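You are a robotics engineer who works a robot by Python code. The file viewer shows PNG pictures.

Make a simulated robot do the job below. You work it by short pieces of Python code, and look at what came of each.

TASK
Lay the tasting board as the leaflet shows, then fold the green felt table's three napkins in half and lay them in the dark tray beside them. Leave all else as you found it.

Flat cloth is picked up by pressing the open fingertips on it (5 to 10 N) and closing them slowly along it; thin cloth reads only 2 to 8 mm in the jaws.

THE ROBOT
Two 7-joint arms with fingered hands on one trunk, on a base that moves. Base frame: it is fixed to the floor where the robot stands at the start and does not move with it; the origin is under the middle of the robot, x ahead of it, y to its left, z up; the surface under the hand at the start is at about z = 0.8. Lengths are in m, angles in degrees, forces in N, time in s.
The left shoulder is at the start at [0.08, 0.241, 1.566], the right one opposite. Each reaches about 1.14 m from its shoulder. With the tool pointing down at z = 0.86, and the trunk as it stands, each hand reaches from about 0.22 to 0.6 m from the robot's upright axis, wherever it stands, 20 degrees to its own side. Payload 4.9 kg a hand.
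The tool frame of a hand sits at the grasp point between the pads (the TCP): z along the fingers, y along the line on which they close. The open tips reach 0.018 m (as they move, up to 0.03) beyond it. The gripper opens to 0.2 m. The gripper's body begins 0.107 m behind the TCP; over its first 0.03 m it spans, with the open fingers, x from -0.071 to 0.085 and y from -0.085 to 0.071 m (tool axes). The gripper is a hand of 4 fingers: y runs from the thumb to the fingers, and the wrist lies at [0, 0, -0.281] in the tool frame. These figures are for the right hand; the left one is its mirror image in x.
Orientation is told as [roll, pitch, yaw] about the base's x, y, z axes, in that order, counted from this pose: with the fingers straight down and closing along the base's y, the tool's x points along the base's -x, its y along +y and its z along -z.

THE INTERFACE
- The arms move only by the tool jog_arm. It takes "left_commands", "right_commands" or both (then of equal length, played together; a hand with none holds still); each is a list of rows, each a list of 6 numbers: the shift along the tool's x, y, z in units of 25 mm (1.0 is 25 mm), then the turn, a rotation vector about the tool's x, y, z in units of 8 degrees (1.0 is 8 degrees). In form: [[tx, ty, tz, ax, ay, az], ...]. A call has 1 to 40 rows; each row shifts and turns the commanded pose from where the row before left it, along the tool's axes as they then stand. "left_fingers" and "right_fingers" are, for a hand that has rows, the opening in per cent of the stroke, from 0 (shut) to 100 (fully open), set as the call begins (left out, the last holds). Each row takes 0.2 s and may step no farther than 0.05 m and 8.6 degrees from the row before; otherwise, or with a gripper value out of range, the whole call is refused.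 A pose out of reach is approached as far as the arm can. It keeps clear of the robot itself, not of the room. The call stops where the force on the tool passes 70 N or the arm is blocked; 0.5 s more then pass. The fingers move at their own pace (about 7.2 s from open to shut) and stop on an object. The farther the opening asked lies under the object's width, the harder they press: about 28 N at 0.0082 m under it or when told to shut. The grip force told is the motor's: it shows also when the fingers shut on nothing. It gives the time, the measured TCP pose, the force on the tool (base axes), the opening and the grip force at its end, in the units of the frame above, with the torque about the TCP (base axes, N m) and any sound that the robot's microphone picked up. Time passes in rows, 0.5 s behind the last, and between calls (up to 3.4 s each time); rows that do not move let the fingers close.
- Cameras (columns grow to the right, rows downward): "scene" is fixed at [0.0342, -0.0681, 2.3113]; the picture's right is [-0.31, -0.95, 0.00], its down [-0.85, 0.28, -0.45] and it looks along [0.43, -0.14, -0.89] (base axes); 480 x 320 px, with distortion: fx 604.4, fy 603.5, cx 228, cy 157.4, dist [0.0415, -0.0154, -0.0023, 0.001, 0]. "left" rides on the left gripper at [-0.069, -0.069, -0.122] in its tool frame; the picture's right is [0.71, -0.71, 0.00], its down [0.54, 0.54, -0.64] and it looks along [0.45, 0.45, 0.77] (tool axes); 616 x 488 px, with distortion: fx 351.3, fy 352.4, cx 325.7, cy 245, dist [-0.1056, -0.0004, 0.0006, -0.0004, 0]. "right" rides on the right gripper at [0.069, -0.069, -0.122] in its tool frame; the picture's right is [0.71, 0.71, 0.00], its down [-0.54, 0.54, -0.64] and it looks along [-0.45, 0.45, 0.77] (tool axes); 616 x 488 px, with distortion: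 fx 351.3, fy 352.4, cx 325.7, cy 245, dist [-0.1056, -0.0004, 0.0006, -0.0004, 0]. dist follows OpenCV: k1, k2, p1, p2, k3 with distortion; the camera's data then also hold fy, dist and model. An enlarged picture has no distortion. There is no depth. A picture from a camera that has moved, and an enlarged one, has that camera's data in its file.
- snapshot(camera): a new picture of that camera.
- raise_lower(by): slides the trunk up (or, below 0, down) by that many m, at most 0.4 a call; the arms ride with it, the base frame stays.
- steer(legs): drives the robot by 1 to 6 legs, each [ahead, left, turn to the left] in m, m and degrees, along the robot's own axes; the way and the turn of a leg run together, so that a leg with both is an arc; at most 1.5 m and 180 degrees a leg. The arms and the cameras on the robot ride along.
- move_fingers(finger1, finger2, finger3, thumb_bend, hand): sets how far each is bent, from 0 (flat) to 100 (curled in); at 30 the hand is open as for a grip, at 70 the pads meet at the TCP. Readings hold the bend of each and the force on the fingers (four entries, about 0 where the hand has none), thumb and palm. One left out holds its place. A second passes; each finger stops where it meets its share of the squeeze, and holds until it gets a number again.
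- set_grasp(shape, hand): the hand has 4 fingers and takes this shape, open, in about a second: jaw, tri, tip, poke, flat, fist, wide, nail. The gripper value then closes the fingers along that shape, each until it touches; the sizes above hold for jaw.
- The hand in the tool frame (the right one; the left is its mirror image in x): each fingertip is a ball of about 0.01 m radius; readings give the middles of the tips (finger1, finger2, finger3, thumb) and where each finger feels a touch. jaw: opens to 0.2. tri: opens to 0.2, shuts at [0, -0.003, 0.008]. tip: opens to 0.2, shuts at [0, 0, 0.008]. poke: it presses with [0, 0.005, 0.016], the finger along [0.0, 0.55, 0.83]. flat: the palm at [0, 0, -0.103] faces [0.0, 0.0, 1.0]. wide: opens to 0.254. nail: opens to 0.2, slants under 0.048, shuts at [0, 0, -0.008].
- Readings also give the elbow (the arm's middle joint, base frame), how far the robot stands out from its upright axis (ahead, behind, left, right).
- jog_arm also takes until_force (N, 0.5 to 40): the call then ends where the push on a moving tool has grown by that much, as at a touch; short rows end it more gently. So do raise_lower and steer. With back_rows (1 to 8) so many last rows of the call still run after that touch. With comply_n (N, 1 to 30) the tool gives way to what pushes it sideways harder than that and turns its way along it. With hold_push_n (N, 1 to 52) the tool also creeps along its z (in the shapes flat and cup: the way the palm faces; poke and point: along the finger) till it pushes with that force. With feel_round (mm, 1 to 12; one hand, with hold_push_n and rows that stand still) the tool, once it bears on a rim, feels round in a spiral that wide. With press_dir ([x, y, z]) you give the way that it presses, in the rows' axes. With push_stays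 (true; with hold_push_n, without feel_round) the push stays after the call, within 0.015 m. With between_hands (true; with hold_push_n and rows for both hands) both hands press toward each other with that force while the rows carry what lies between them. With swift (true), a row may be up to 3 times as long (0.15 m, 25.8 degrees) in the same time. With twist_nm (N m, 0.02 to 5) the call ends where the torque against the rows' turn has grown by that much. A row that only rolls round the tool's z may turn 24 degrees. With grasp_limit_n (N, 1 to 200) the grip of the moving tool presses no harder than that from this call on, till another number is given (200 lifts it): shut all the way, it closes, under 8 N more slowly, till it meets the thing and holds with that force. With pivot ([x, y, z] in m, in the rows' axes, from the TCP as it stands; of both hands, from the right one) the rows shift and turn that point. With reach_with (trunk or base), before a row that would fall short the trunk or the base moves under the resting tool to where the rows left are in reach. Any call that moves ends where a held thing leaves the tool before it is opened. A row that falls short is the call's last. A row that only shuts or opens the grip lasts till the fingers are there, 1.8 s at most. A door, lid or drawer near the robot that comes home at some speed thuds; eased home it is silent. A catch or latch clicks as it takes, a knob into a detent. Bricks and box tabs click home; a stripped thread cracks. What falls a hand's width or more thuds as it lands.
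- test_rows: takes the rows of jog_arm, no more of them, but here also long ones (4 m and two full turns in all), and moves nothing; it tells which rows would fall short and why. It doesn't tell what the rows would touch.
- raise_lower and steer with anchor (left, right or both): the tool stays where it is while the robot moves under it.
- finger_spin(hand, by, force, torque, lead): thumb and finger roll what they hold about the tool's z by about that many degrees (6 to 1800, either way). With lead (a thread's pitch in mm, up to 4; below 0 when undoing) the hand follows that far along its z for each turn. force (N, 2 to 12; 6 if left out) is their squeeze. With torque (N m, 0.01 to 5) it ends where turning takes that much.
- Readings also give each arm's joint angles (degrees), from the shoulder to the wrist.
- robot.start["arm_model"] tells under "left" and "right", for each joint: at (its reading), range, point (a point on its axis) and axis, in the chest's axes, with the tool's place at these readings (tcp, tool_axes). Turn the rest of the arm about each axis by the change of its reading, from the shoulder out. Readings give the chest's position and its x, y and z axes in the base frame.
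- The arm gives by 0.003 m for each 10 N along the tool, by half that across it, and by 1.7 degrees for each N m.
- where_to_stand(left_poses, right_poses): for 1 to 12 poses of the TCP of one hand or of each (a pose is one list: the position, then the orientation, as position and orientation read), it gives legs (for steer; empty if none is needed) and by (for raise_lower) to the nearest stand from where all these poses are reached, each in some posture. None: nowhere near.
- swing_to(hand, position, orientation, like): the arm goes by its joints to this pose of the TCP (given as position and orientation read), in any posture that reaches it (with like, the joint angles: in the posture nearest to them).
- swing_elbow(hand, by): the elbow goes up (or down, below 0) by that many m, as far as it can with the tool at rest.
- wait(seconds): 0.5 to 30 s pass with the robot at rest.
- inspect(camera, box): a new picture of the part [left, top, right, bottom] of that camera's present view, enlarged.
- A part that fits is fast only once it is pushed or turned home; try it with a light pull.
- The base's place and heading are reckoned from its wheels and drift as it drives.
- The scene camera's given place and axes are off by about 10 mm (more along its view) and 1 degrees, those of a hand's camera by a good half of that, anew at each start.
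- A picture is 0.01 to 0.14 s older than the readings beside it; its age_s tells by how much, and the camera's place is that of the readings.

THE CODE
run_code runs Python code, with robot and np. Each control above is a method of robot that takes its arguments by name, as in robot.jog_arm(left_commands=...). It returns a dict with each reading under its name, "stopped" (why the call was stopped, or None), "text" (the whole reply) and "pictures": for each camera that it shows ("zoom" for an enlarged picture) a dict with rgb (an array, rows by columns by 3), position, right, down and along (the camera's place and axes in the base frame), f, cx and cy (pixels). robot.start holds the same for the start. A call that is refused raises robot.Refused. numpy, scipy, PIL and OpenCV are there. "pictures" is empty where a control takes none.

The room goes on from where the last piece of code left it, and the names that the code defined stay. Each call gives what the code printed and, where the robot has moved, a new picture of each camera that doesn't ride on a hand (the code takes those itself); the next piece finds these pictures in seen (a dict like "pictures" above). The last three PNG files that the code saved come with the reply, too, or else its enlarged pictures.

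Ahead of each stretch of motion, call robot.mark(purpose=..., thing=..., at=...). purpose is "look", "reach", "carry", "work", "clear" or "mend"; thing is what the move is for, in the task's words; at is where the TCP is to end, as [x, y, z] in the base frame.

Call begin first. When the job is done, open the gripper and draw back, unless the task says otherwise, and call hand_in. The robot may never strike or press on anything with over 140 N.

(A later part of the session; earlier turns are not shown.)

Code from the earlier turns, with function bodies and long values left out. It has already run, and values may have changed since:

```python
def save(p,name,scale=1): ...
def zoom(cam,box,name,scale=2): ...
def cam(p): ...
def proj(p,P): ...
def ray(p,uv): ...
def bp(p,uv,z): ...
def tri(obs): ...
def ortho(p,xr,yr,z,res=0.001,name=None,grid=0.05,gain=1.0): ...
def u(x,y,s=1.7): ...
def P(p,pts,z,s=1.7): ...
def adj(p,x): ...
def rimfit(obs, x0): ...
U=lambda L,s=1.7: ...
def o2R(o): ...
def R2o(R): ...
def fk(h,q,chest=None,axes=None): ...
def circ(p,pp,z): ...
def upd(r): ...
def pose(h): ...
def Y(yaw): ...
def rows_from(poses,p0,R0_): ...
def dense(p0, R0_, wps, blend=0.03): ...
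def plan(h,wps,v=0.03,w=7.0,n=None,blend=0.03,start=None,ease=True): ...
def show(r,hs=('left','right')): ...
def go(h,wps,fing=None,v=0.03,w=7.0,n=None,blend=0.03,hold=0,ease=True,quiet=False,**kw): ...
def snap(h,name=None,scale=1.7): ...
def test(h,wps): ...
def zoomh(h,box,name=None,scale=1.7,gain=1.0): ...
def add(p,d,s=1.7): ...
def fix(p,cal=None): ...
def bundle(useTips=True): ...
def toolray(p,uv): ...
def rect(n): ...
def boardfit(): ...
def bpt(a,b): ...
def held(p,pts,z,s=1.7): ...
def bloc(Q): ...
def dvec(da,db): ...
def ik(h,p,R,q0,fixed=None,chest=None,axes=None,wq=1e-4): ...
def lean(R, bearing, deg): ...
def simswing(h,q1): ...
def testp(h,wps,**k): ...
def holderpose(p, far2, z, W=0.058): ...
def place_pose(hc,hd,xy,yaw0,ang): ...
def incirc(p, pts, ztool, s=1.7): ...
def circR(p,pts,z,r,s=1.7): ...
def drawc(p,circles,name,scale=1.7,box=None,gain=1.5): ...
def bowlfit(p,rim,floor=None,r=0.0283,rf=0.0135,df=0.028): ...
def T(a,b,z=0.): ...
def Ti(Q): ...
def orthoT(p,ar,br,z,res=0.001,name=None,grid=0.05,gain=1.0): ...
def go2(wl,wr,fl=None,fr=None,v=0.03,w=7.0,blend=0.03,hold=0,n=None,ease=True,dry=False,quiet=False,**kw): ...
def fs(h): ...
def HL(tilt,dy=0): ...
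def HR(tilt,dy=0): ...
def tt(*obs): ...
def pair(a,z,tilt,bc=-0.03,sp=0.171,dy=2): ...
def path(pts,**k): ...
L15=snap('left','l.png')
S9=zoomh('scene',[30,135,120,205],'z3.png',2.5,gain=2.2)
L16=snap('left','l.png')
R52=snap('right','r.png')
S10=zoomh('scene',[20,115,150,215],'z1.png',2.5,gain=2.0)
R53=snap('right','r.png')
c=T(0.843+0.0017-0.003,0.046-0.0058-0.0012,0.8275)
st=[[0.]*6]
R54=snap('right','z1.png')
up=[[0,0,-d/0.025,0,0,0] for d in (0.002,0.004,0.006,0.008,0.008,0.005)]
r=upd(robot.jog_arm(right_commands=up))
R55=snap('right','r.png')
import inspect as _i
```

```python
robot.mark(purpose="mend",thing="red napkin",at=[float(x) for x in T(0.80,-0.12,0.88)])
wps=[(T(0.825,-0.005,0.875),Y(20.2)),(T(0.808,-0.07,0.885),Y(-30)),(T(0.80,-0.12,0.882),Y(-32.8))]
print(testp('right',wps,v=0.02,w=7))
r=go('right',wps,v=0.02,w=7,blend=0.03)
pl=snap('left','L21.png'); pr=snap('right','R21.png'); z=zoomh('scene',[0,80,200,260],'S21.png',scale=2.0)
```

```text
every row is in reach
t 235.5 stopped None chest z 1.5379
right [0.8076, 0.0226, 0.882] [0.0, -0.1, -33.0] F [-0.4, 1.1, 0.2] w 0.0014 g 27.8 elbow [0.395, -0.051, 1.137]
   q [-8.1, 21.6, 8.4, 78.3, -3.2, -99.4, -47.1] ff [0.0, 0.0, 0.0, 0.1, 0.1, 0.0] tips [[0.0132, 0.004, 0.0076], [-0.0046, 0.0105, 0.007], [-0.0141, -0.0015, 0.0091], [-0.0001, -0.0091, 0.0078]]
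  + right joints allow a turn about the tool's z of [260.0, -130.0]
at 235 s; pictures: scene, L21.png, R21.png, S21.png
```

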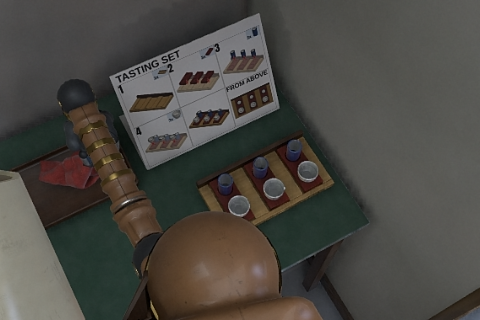

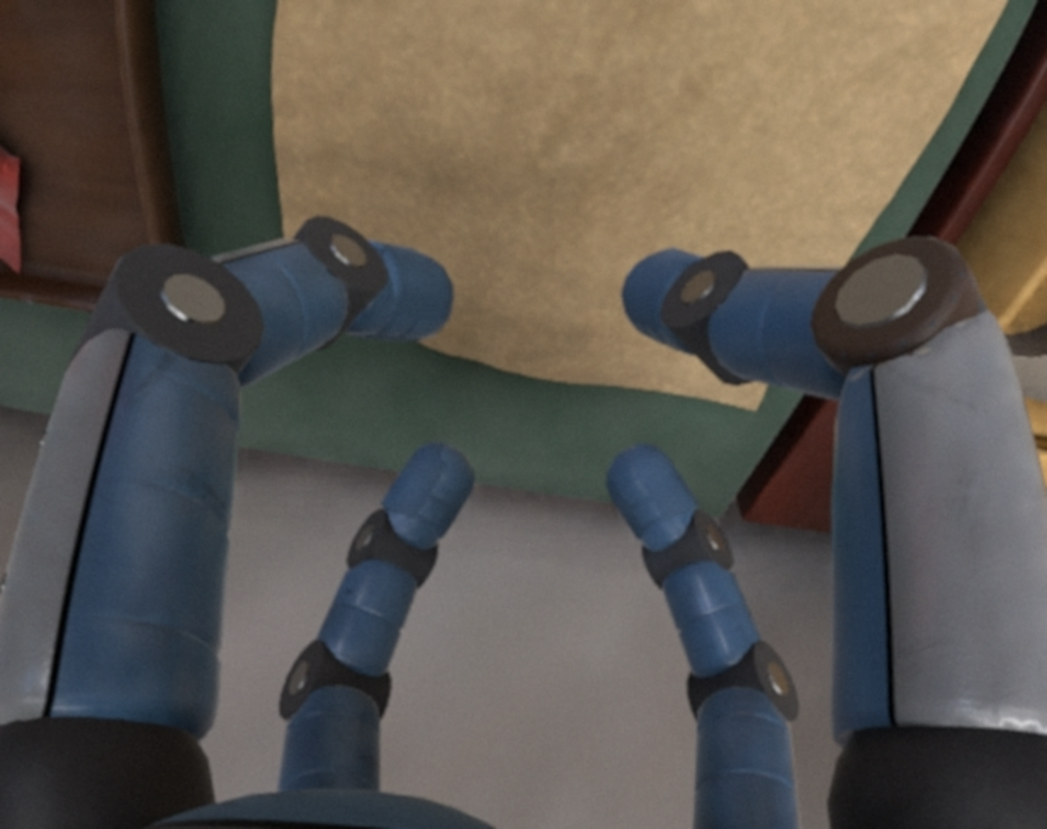

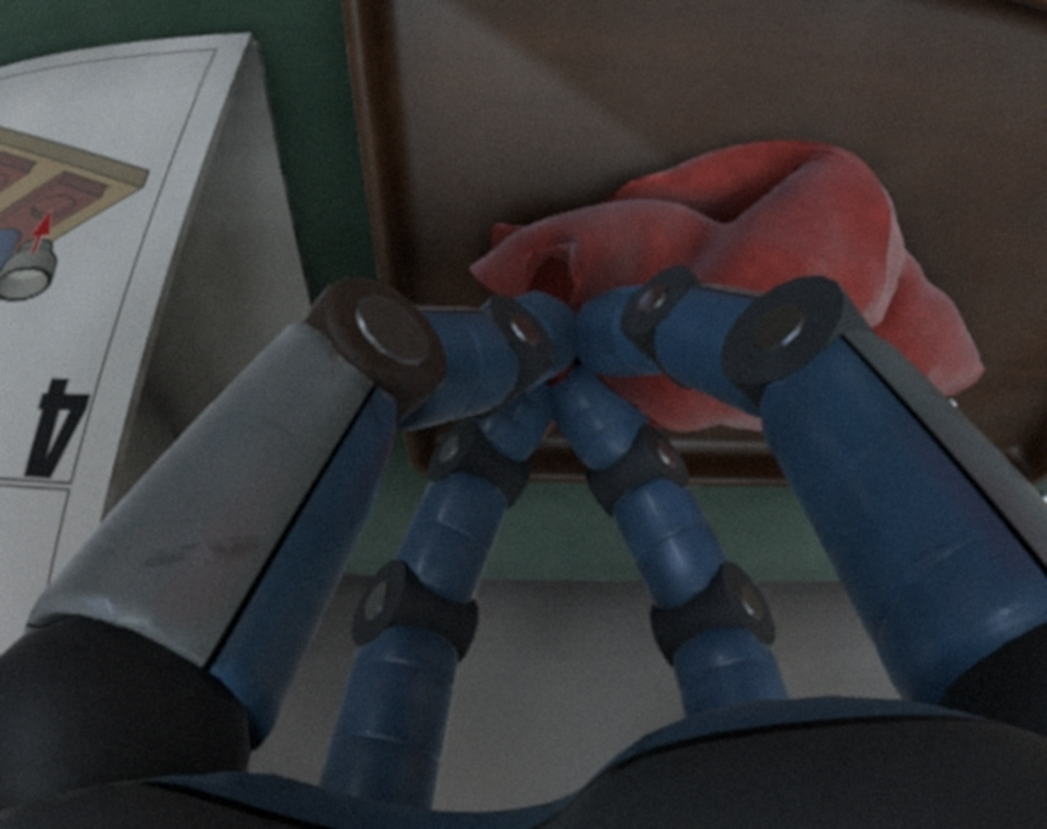

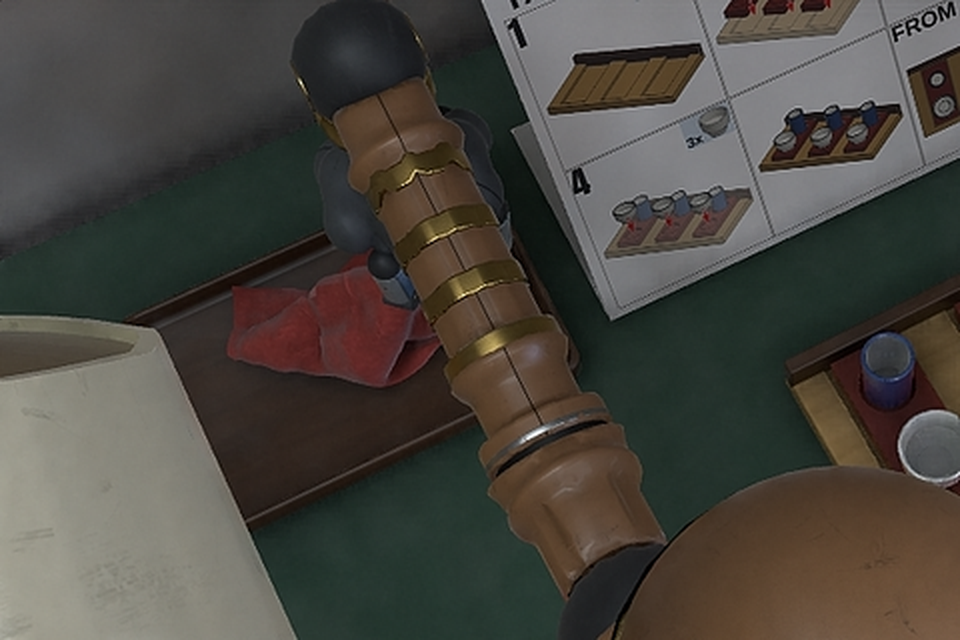

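```python
zs=zoomh('scene',[30,125,110,200],'S22.png',scale=2.5,gain=1.8)
zr=zoomh('right',[250,50,616,290],'R22.png',scale=1.7,gain=1.8)
zl=zoomh('left',[0,60,100,200],'L22.png',scale=1.5,gain=1.5)
print(zs['rgb'].shape,zr['rgb'].shape,zl['rgb'].shape)
```

```text
(320, 480, 3) (488, 616, 3) (488, 616, 3)
at 235 s; pictures: S22.png, R22.png, L22.png
```

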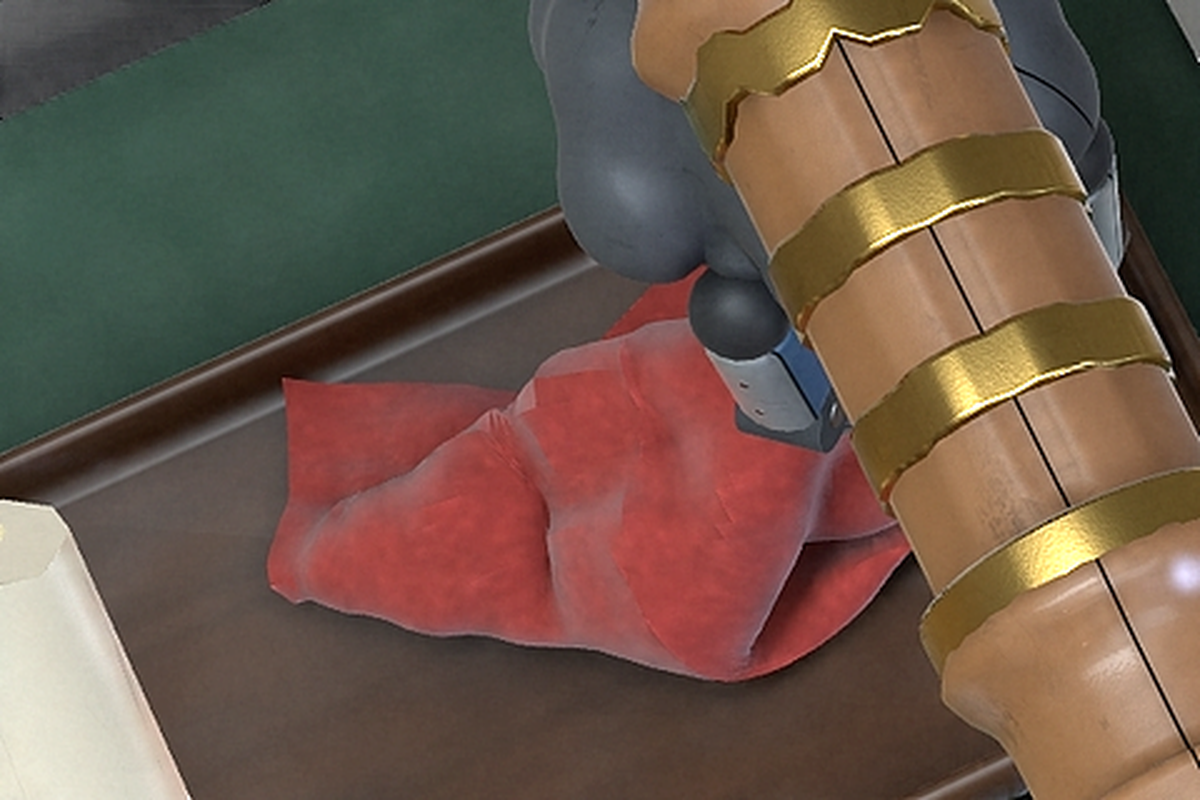

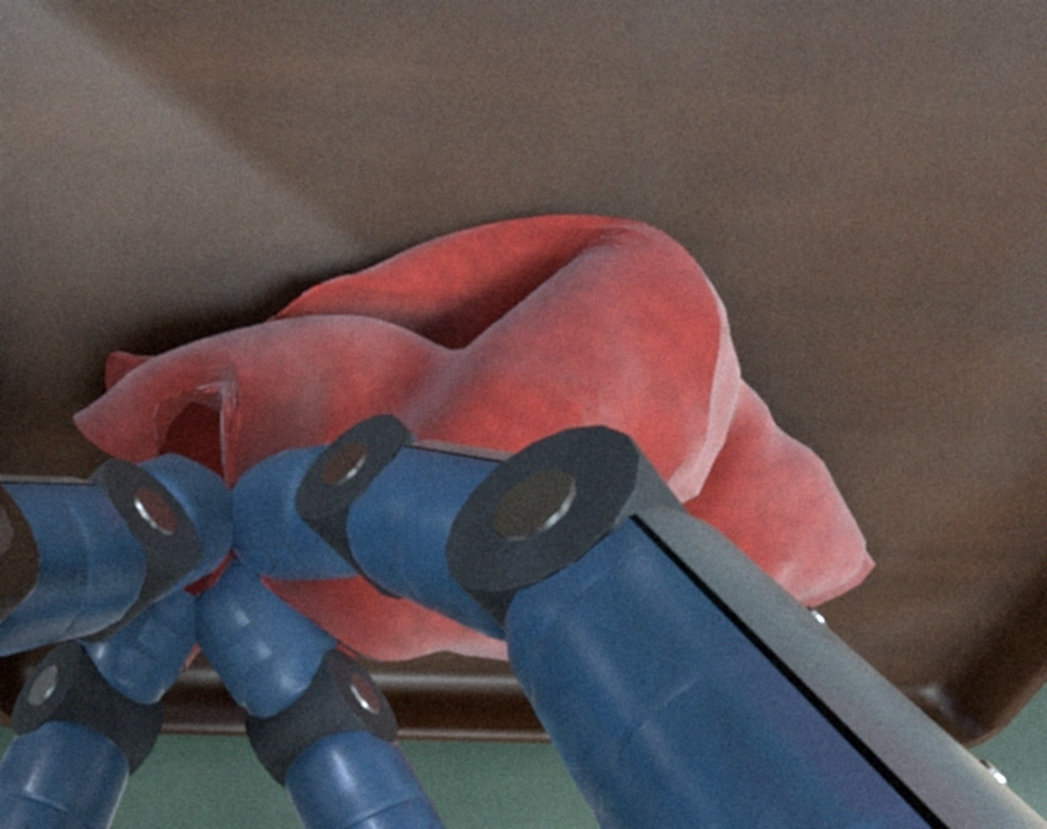

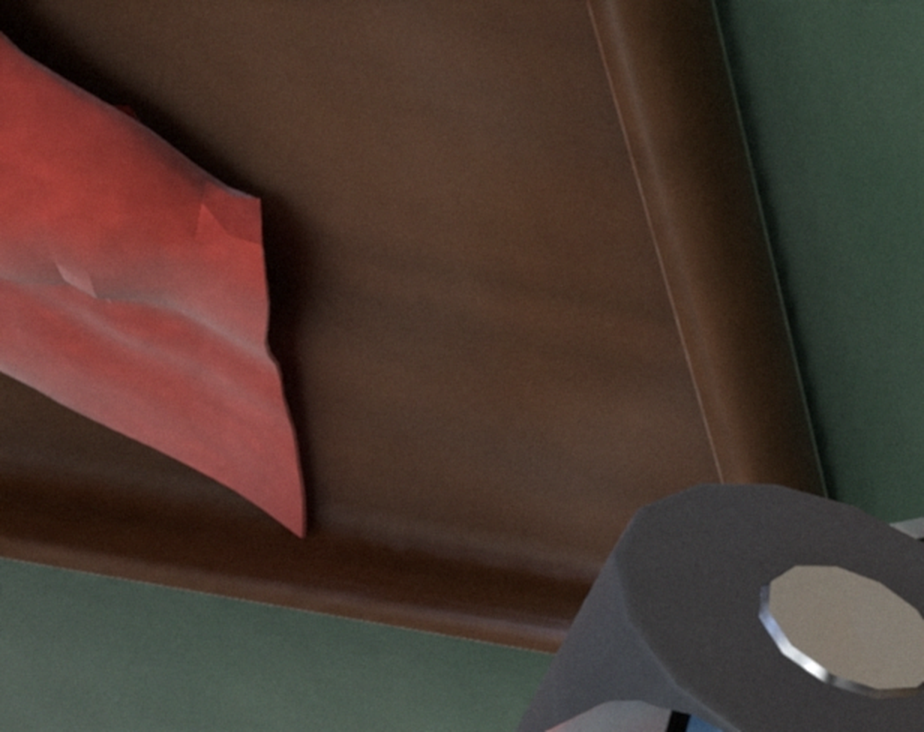

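```python
print(tt((zs,(284,377),2.5),(zl,(305,538),1.5)))
print(tt((zs,(272,590),2.5),(zl,(260,198),1.5),(zr,(873,565),1.7)))
print(tt((zs,(290,490),2.5),(zl,(268,345),1.5)))
print(tt((zs,(735,680),2.5),(zr,(620,220),1.7)))
print(tt((zs,(550,520),2.5),(zr,(700,490),1.7)))
o=orthoT(zs,(0.69,0.92),(-0.19,0.12),0.81,res=0.0004,name='O22.png',gain=1.5)
```

```text
(array([0.8907, 0.031 , 0.811 ]), np.float64(0.0015))
(array([0.8318, 0.0533, 0.8169]), np.float64(0.0059))
(array([0.856 , 0.0409, 0.8127]), np.float64(0.0039))
(array([ 0.7563, -0.0391,  0.8142]), np.float64(0.0))
(array([ 0.8042, -0.0157,  0.8406]), np.float64(0.0015))
at 235 s; pictures: O22.png
```

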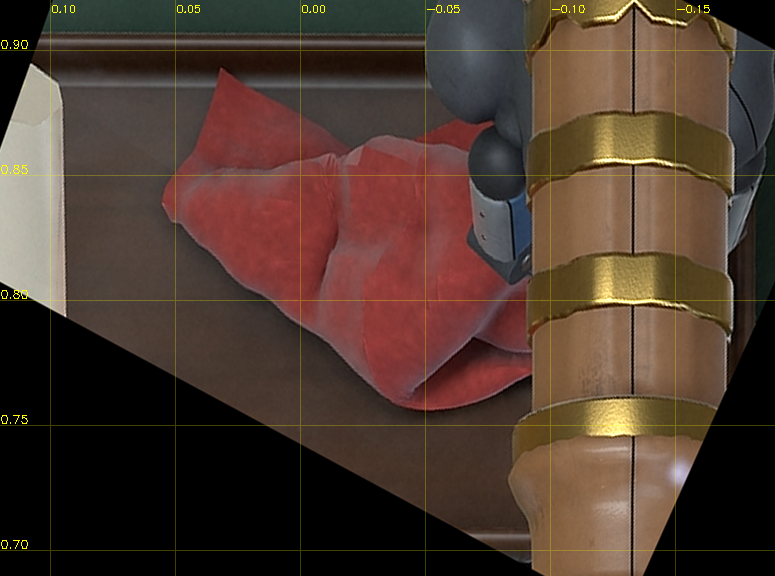

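```python
robot.mark(purpose="mend",thing="red napkin",at=[float(x) for x in T(0.70,-0.11,0.865)])
wr=[(T(0.70,-0.11,0.865),lean(Y(-50),10.2+35,22))]
wl=[(T(0.85,0.075,0.925),Y(-150))]
print(go2(wl,wr,v=0.02,w=6,dry=True))
r=go2(wl,wr,fl=22,v=0.02,w=6)
pl=snap('left','L23.png'); pr=snap('right','R23.png'); zs=zoomh('scene',[30,125,130,210],'S23.png',scale=2.5,gain=1.8)
```

```text
(12, ['every row is in reach'])
t 238.8 stopped None chest z 1.5379
left [0.823, 0.2254, 0.925] [-0.2, -0.1, -149.8] F [0.7, 0.5, -0.9] w 0.0436 g 0.1 elbow [0.408, 0.278, 1.208]
   q [-28.5, 37.6, 13.8, 59.1, -8.5, -95.8, -53.2] ff [0.1, 0.1, 0.0, 0.1, 0.0, 0.1] tips [[-0.0309, -0.0005, 0.0075], [-0.0007, 0.0318, 0.0075], [0.0319, -0.0003, 0.0085], [0.0005, -0.0318, 0.0078]]
right [0.7089, 0.0149, 0.865] [21.8, 2.0, -49.8] F [-0.4, 0.2, -1.8] w 0.0013 g 27.7 elbow [0.221, -0.112, 1.089]
   q [-9.5, -2.8, 12.4, 103.8, 13.9, -83.4, -32.0] ff [0.0, 0.0, 0.0, 0.0, 0.1, 0.1] tips [[0.0132, 0.004, 0.0076], [-0.0046, 0.0105, 0.007], [-0.0143, -0.0003, 0.0097], [-0.0001, -0.0091, 0.0078]]
  + left joints allow a turn about the tool's z of [130.0, -250.0]
  + right joints allow a turn about the tool's z of [200.0, -140.0]
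T [[0.8499 0.0761 0.925 ]] [[ 0.7003 -0.1109  0.865 ]]
at 239 s; pictures: scene, L23.png, R23.png, S23.png
```

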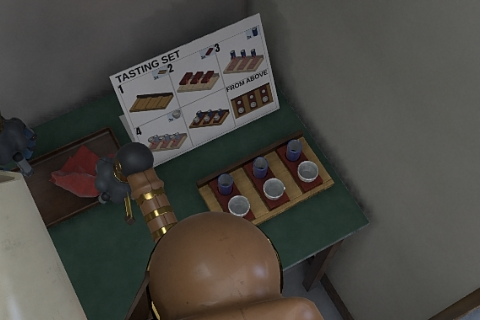

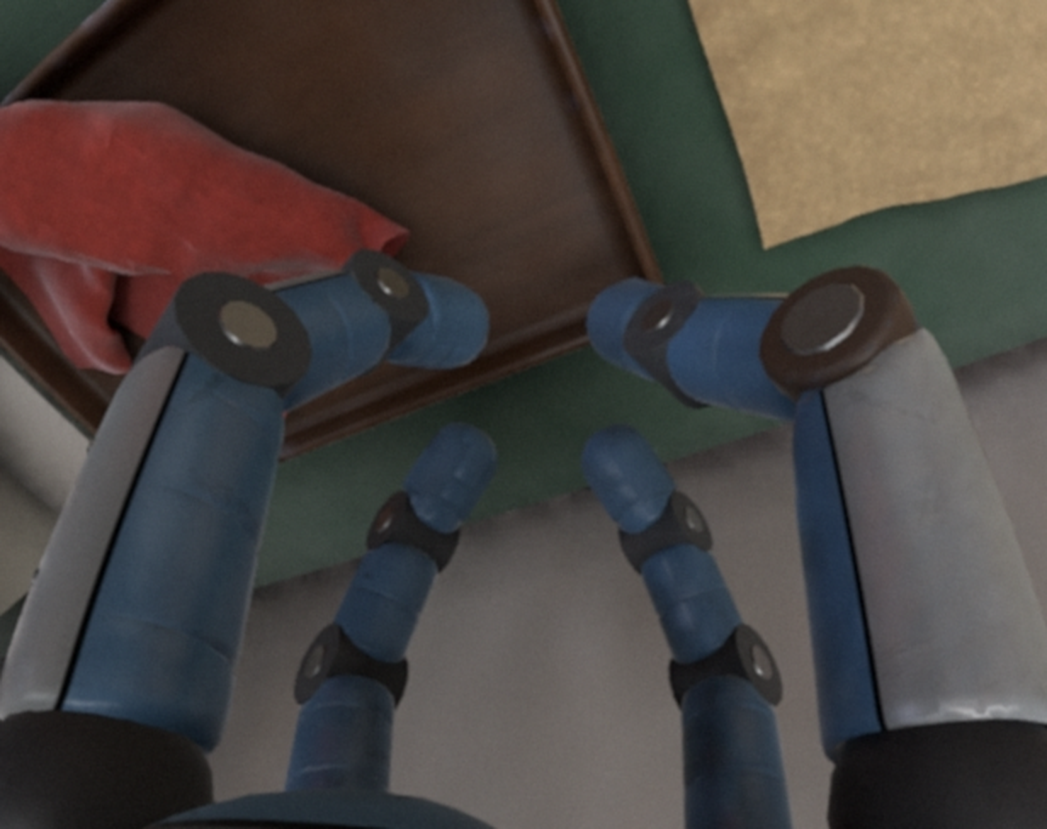

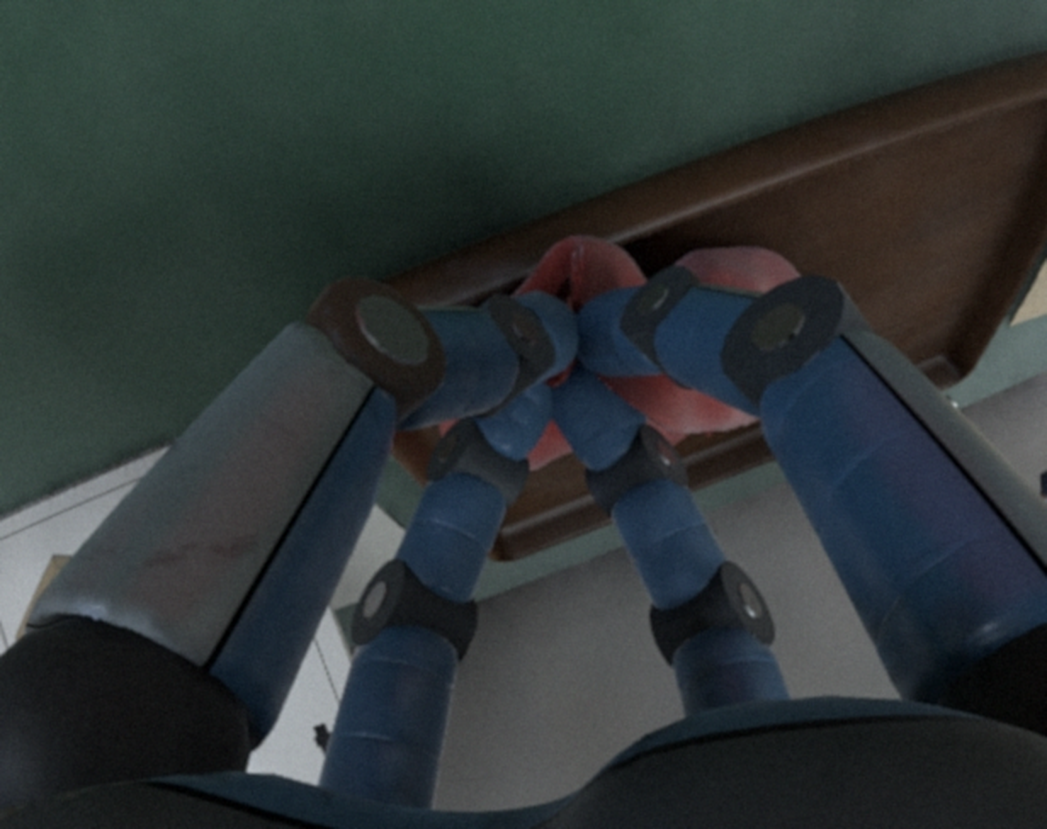

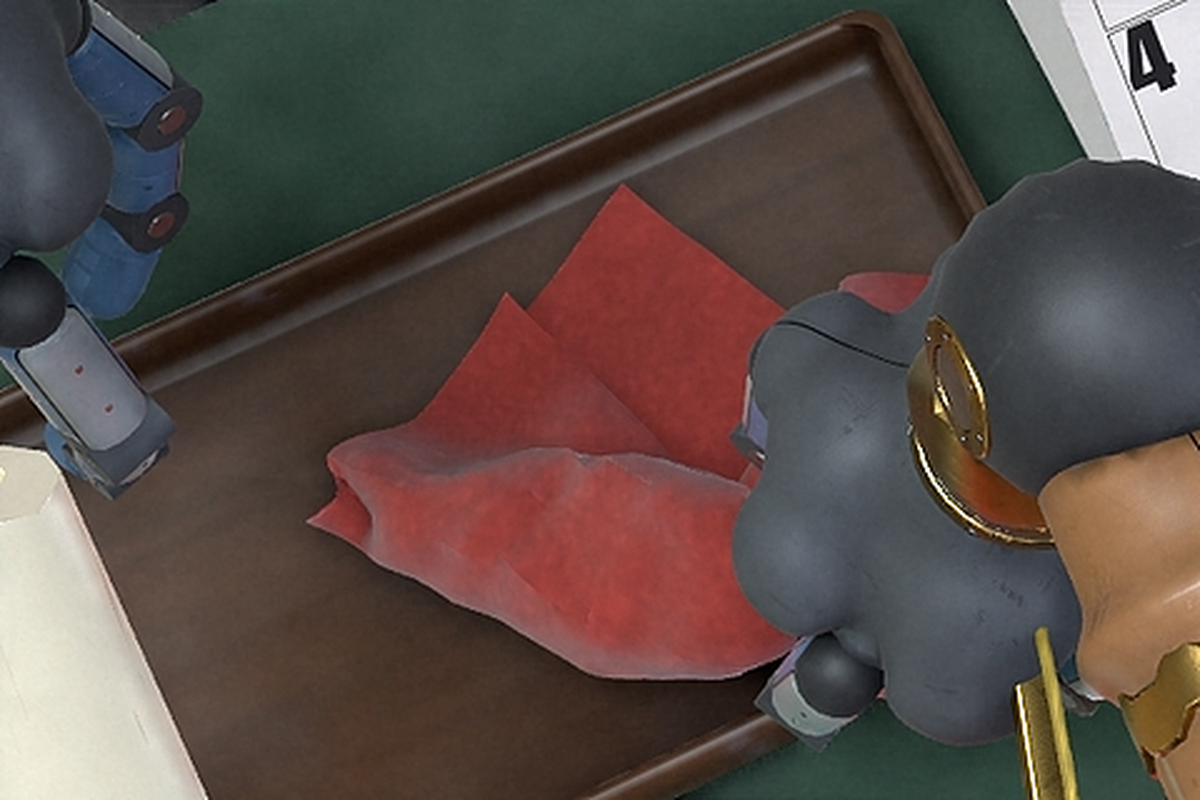

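```python
o=orthoT(zs,(0.69,0.92),(-0.19,0.12),0.808,res=0.0003,name='O23.png',gain=1.5)
zl=zoomh('left',[0,30,270,250],'L23z.png',scale=1.9,gain=1.6)
zs2=zoomh('scene',[45,150,105,200],'S23z.png',scale=2.5,gain=1.9)
print(Ti(P(fix(zs),[(507,293),(624,185),(307,521),(330,460),(415,420),(668,457),(850,277)],0.808,s=2.5)))
```

```text
[[ 0.8673 -0.0457  0.808 ]
 [ 0.8841 -0.0898  0.808 ]
 [ 0.8263  0.0328  0.808 ]
 [ 0.8413  0.0199  0.808 ]
 [ 0.8416 -0.0066  0.808 ]
 [ 0.7954 -0.0671  0.808 ]
 [ 0.8239 -0.1369  0.808 ]]
at 239 s; pictures: O23.png, L23z.png, S23z.png
```

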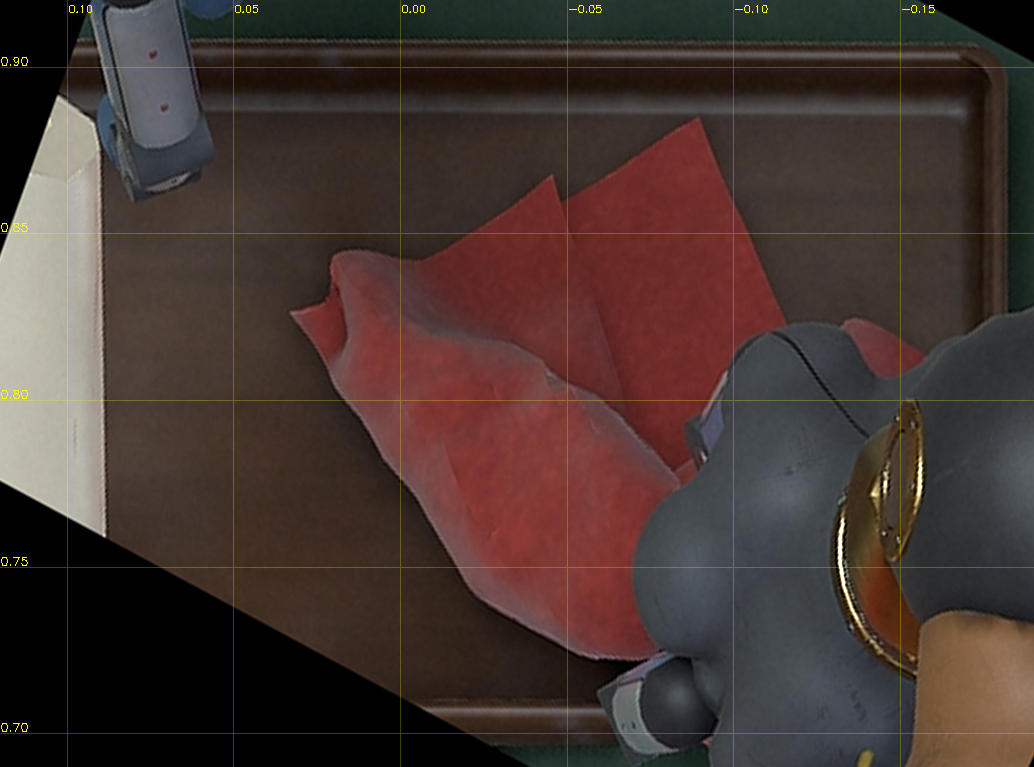

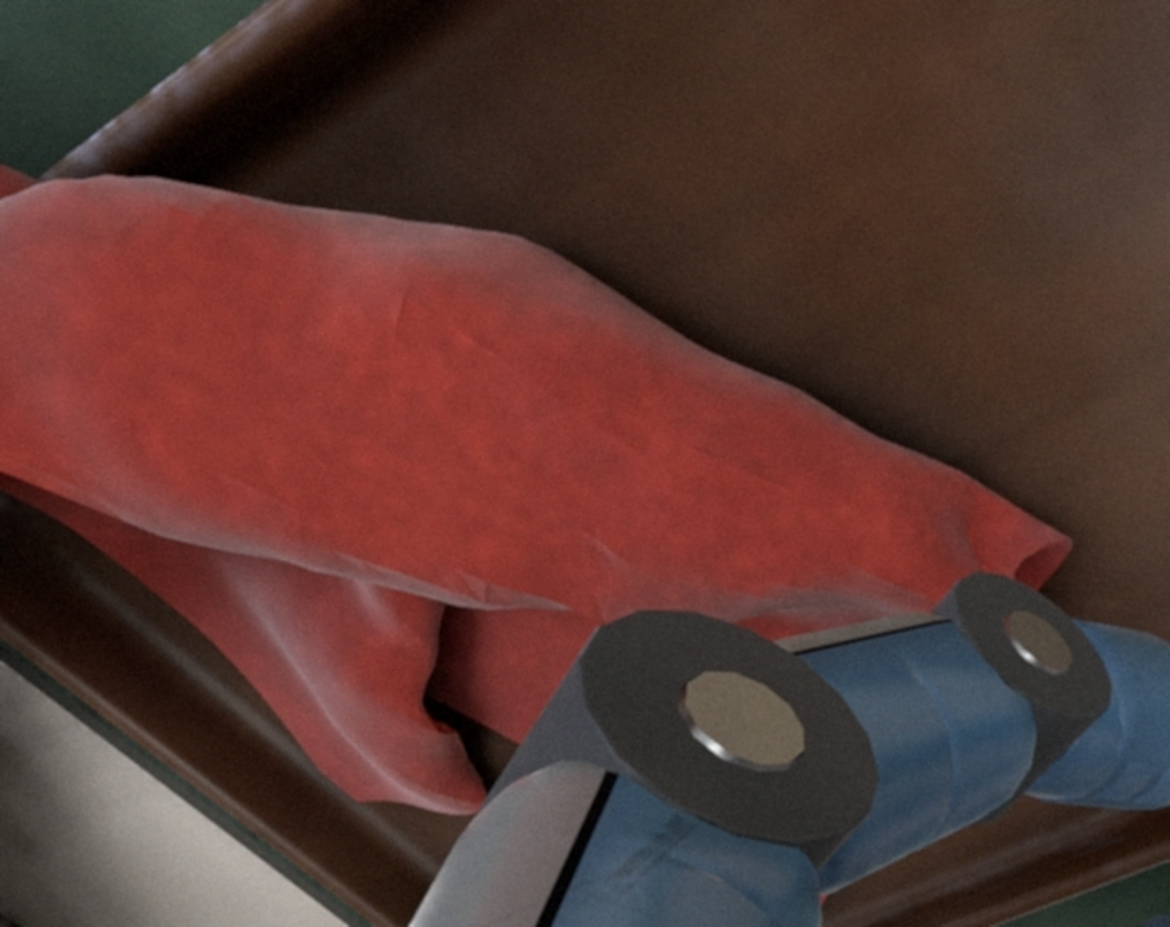

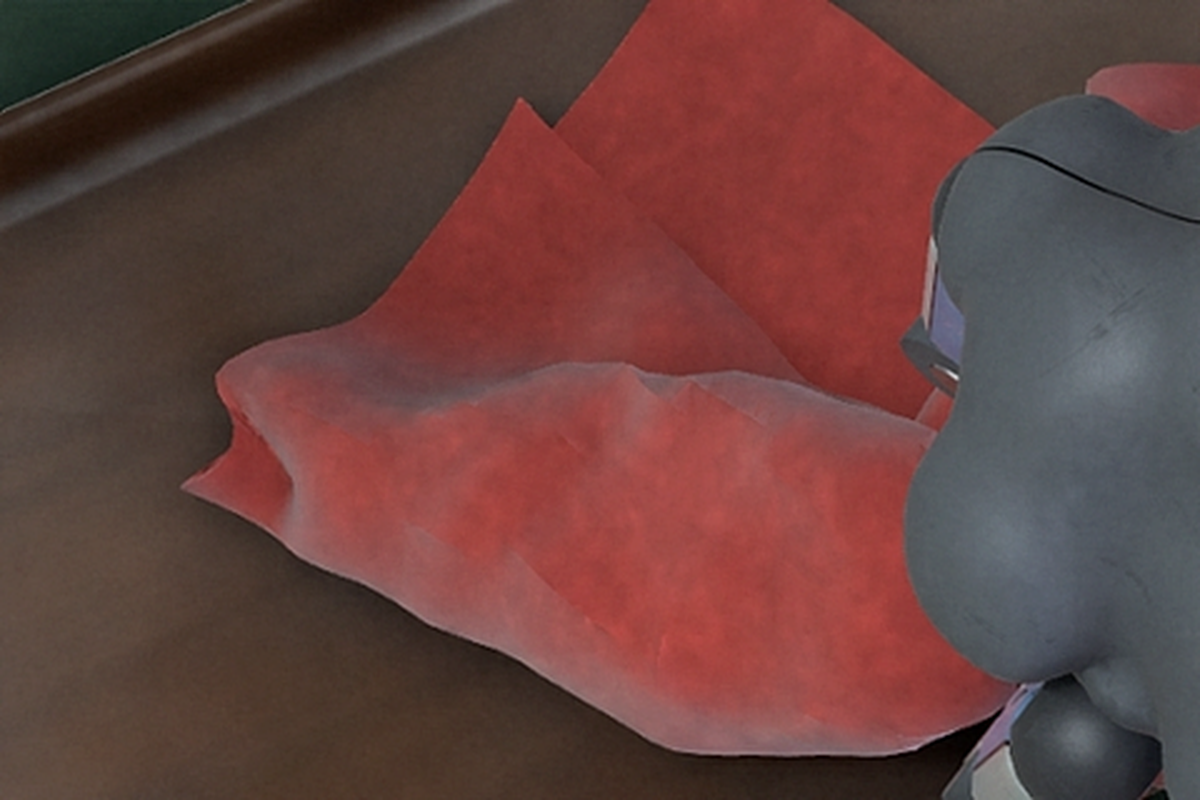

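```python
import os,glob
fs_=sorted(glob.glob('*.png'),key=os.path.getmtime)
print(os.getcwd(),fs_[-45:])
```

```text
/workdir/runs/start0 ['leaf.png', 's.png', 'or.png', 'ol.png', 'z2.png', 'z3.png', 'os.png', 'z1.png', 'r.png', 'l.png', 'L20.png', 'R20.png', 'S20.png', 'L21.png', 'R21.png', 'S21.png', 'S22.png', 'R22.png', 'L22.png', 'O22.png', 'L23.png', 'R23.png', 'S23.png', 'O23.png', 'L23z.png', 'S23z.png']
at 239 s; pictures: none, as the robot has not moved
```

```python
names=[k for k,v in list(globals().items()) if isinstance(v,dict) and 'rgb' in v]
for k in names[-60:]:
    v=globals()[k]
    print(k,v.get('hand'),np.round(Ti(v['tcp'][0])[0],3) if 'tcp' in v else '', round(v.get('f',0)))
```

```text
R31 right [ 0.673 -0.521  0.837] 351
R31a right [ 0.673 -0.521  0.837] 838
R32a right [ 0.496 -0.482  0.886] 832
R33a right [ 0.498 -0.481  0.862] 832
R34 right [ 0.393 -0.604  0.878] 351
R35a right [ 0.498 -0.585  0.885] 832
R36 right [ 0.635 -0.116  0.882] 351
R36t right [ 0.635 -0.116  0.882] 537
R37a right [ 0.497 -0.374  0.884] 832
R38 right [ 0.471 -0.206  0.96 ] 351
S3 scene  1611
L3 left [0.495 0.218 1.   ] 351
L3a left [0.495 0.218 1.   ] 261
S4 scene  604
R38a right [ 0.471 -0.206  0.96 ] 785
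S4a scene  1547
pr right [ 0.7   -0.111  0.865] 351
zs scene  2274
L4 left [0.48  0.091 0.89 ] 351
R39 right [ 0.468 -0.107  0.89 ] 351
R40 right [ 0.468 -0.107  0.89 ] 351
L5 left [0.478 0.089 0.826] 351
R41 right [ 0.468 -0.106  0.826] 351
L6 left [0.48  0.089 0.819] 351
R42 right [ 0.469 -0.105  0.821] 351
L7 left [0.478 0.09  0.832] 351
R43 right [ 0.467 -0.106  0.833] 351
L8 left [0.478 0.084 0.862] 351
R44 right [ 0.468 -0.098  0.862] 351
L9 left [0.483 0.076 0.818] 351
R45 right [ 0.463 -0.094  0.814] 351
L10 left [0.483 0.078 0.848] 351
R46 right [ 0.464 -0.094  0.844] 351
L11 left [0.62 0.06 0.97] 351
R47 right [ 0.619 -0.111  0.969] 351
S5 scene  2146
L12 left [0.93  0.058 0.909] 351
R48 right [ 0.931 -0.113  0.908] 351
S6 scene  1609
L13 left [0.799 0.05  0.85 ] 351
R49 right [ 0.8   -0.122  0.849] 351
S7 scene  1486
S8 scene  3517
L14 left [0.77  0.045 0.827] 351
R50 right [ 0.772 -0.125  0.828] 351
L15 left [0.74  0.045 0.929] 351
R51 right [ 0.738 -0.125  0.928] 351
L15a left [0.74  0.045 0.929] 1054
R51a right [ 0.738 -0.125  0.928] 731
S9 scene  2760
L16 left [0.82  0.274 0.929] 351
R52 right [0.847 0.107 0.928] 351
S10 scene  1933
R53 right [0.843 0.045 0.831] 351
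R54 right [0.843 0.039 0.827] 351
R55 right [0.842 0.04  0.856] 351
L17 left [0.819 0.272 0.929] 351
zr right [ 0.799 -0.121  0.882] 517
zl left [0.85  0.076 0.925] 608
zs2 scene  3866
at 239 s; pictures: none, as the robot has not moved
```

```python
o=orthoT(S9,(0.69,0.92),(-0.19,0.13),0.808,res=0.00035,name='O9.png',gain=1.8)
save(dict(rgb=np.clip(R52['rgb']*1.6,0,255)),'R52.png',1.7)
save(dict(rgb=np.clip(R53['rgb']*1.6,0,255)),'R53.png',1.7)
```

```text
at 239 s; pictures: O9.png, R52.png, R53.png
```

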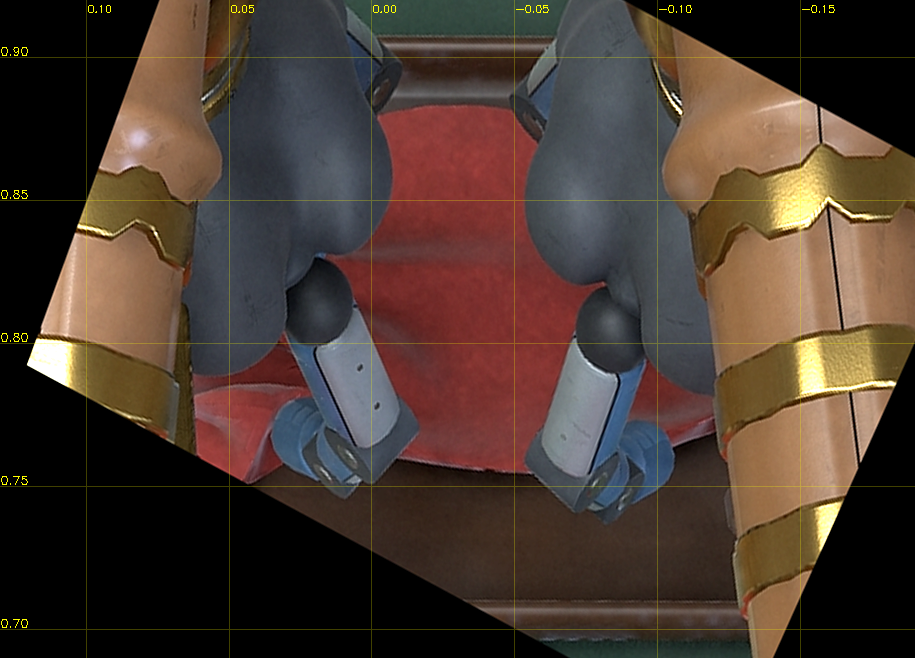

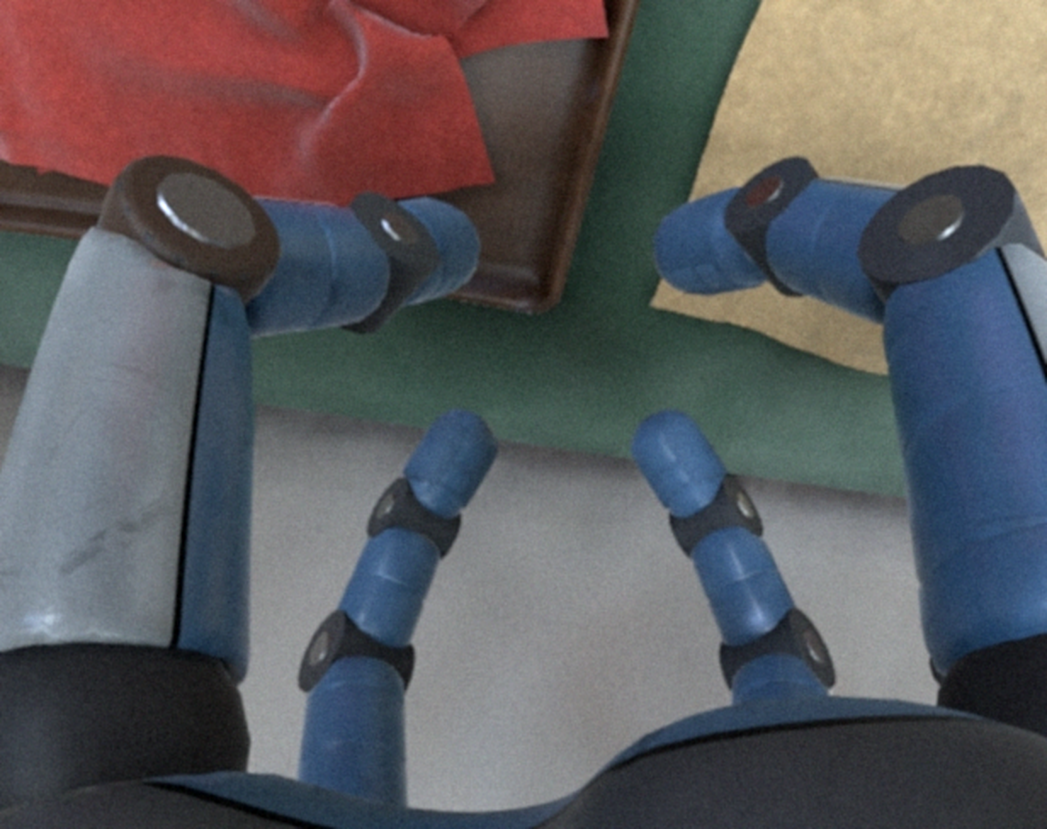

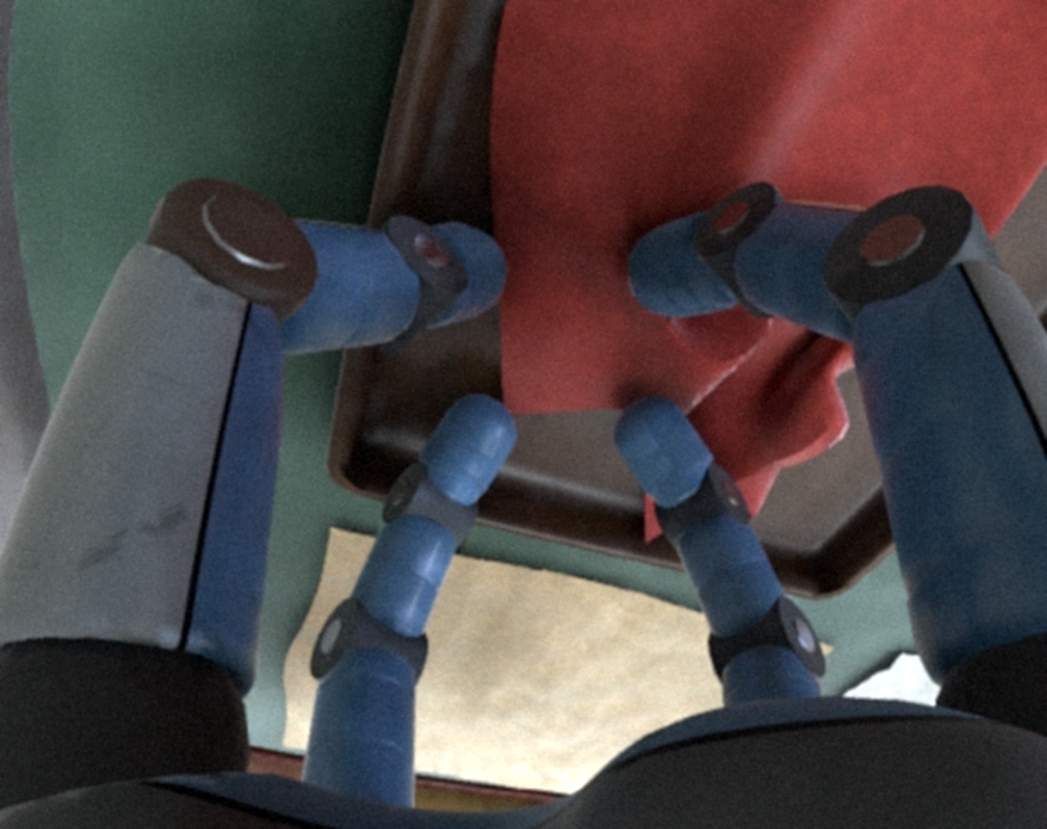

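```python
o=orthoT(S10,(0.69,0.92),(-0.19,0.13),0.808,res=0.00035,name='O10.png',gain=1.8)
o=orthoT(R52,(0.69,0.92),(-0.19,0.13),0.808,res=0.00035,name='O52.png',gain=1.6)
o=orthoT(L16,(0.69,0.92),(-0.19,0.13),0.808,res=0.00035,name='O16.png',gain=1.6)
```

```text
at 239 s; pictures: O10.png, O52.png, O16.png
```

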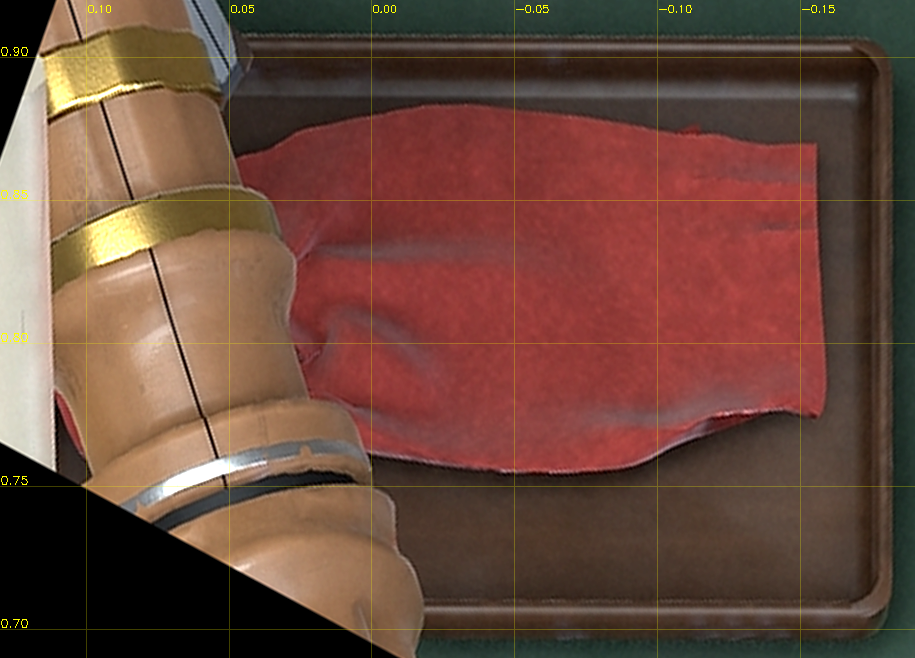

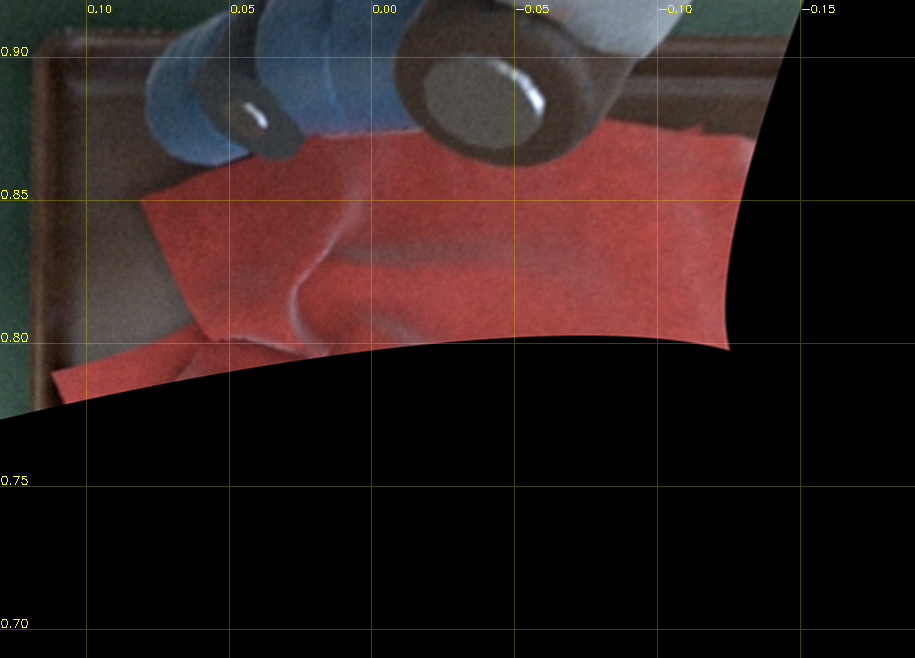

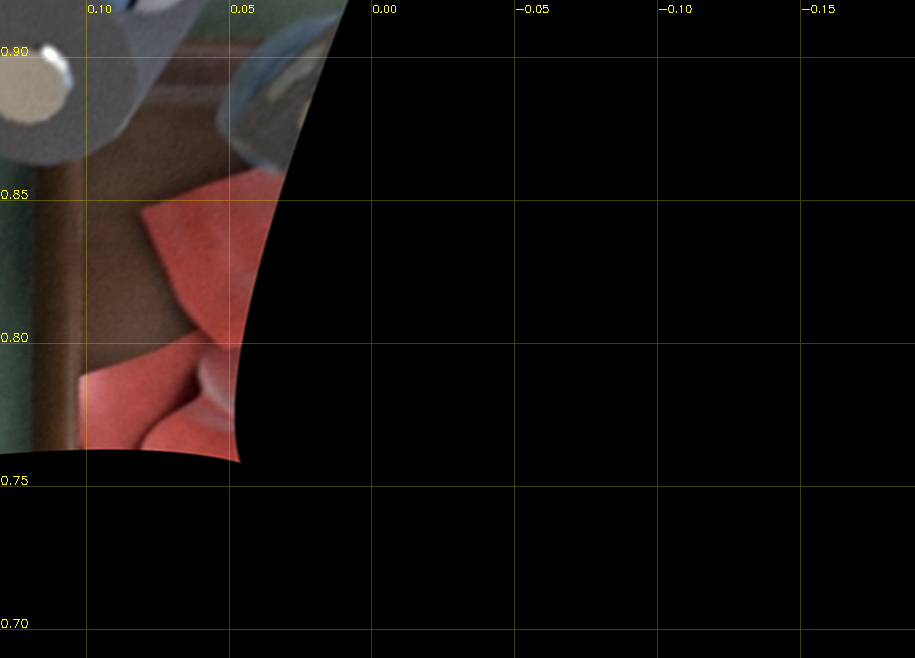

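```python
save(dict(rgb=np.clip(R54['rgb']*1.6,0,255)),'R54.png',1.7)
save(dict(rgb=np.clip(R55['rgb']*1.6,0,255)),'R55.png',1.7)
save(dict(rgb=np.clip(L15['rgb']*1.6,0,255)),'L15.png',1.7)
```

```text
at 239 s; pictures: R54.png, R55.png, L15.png
```

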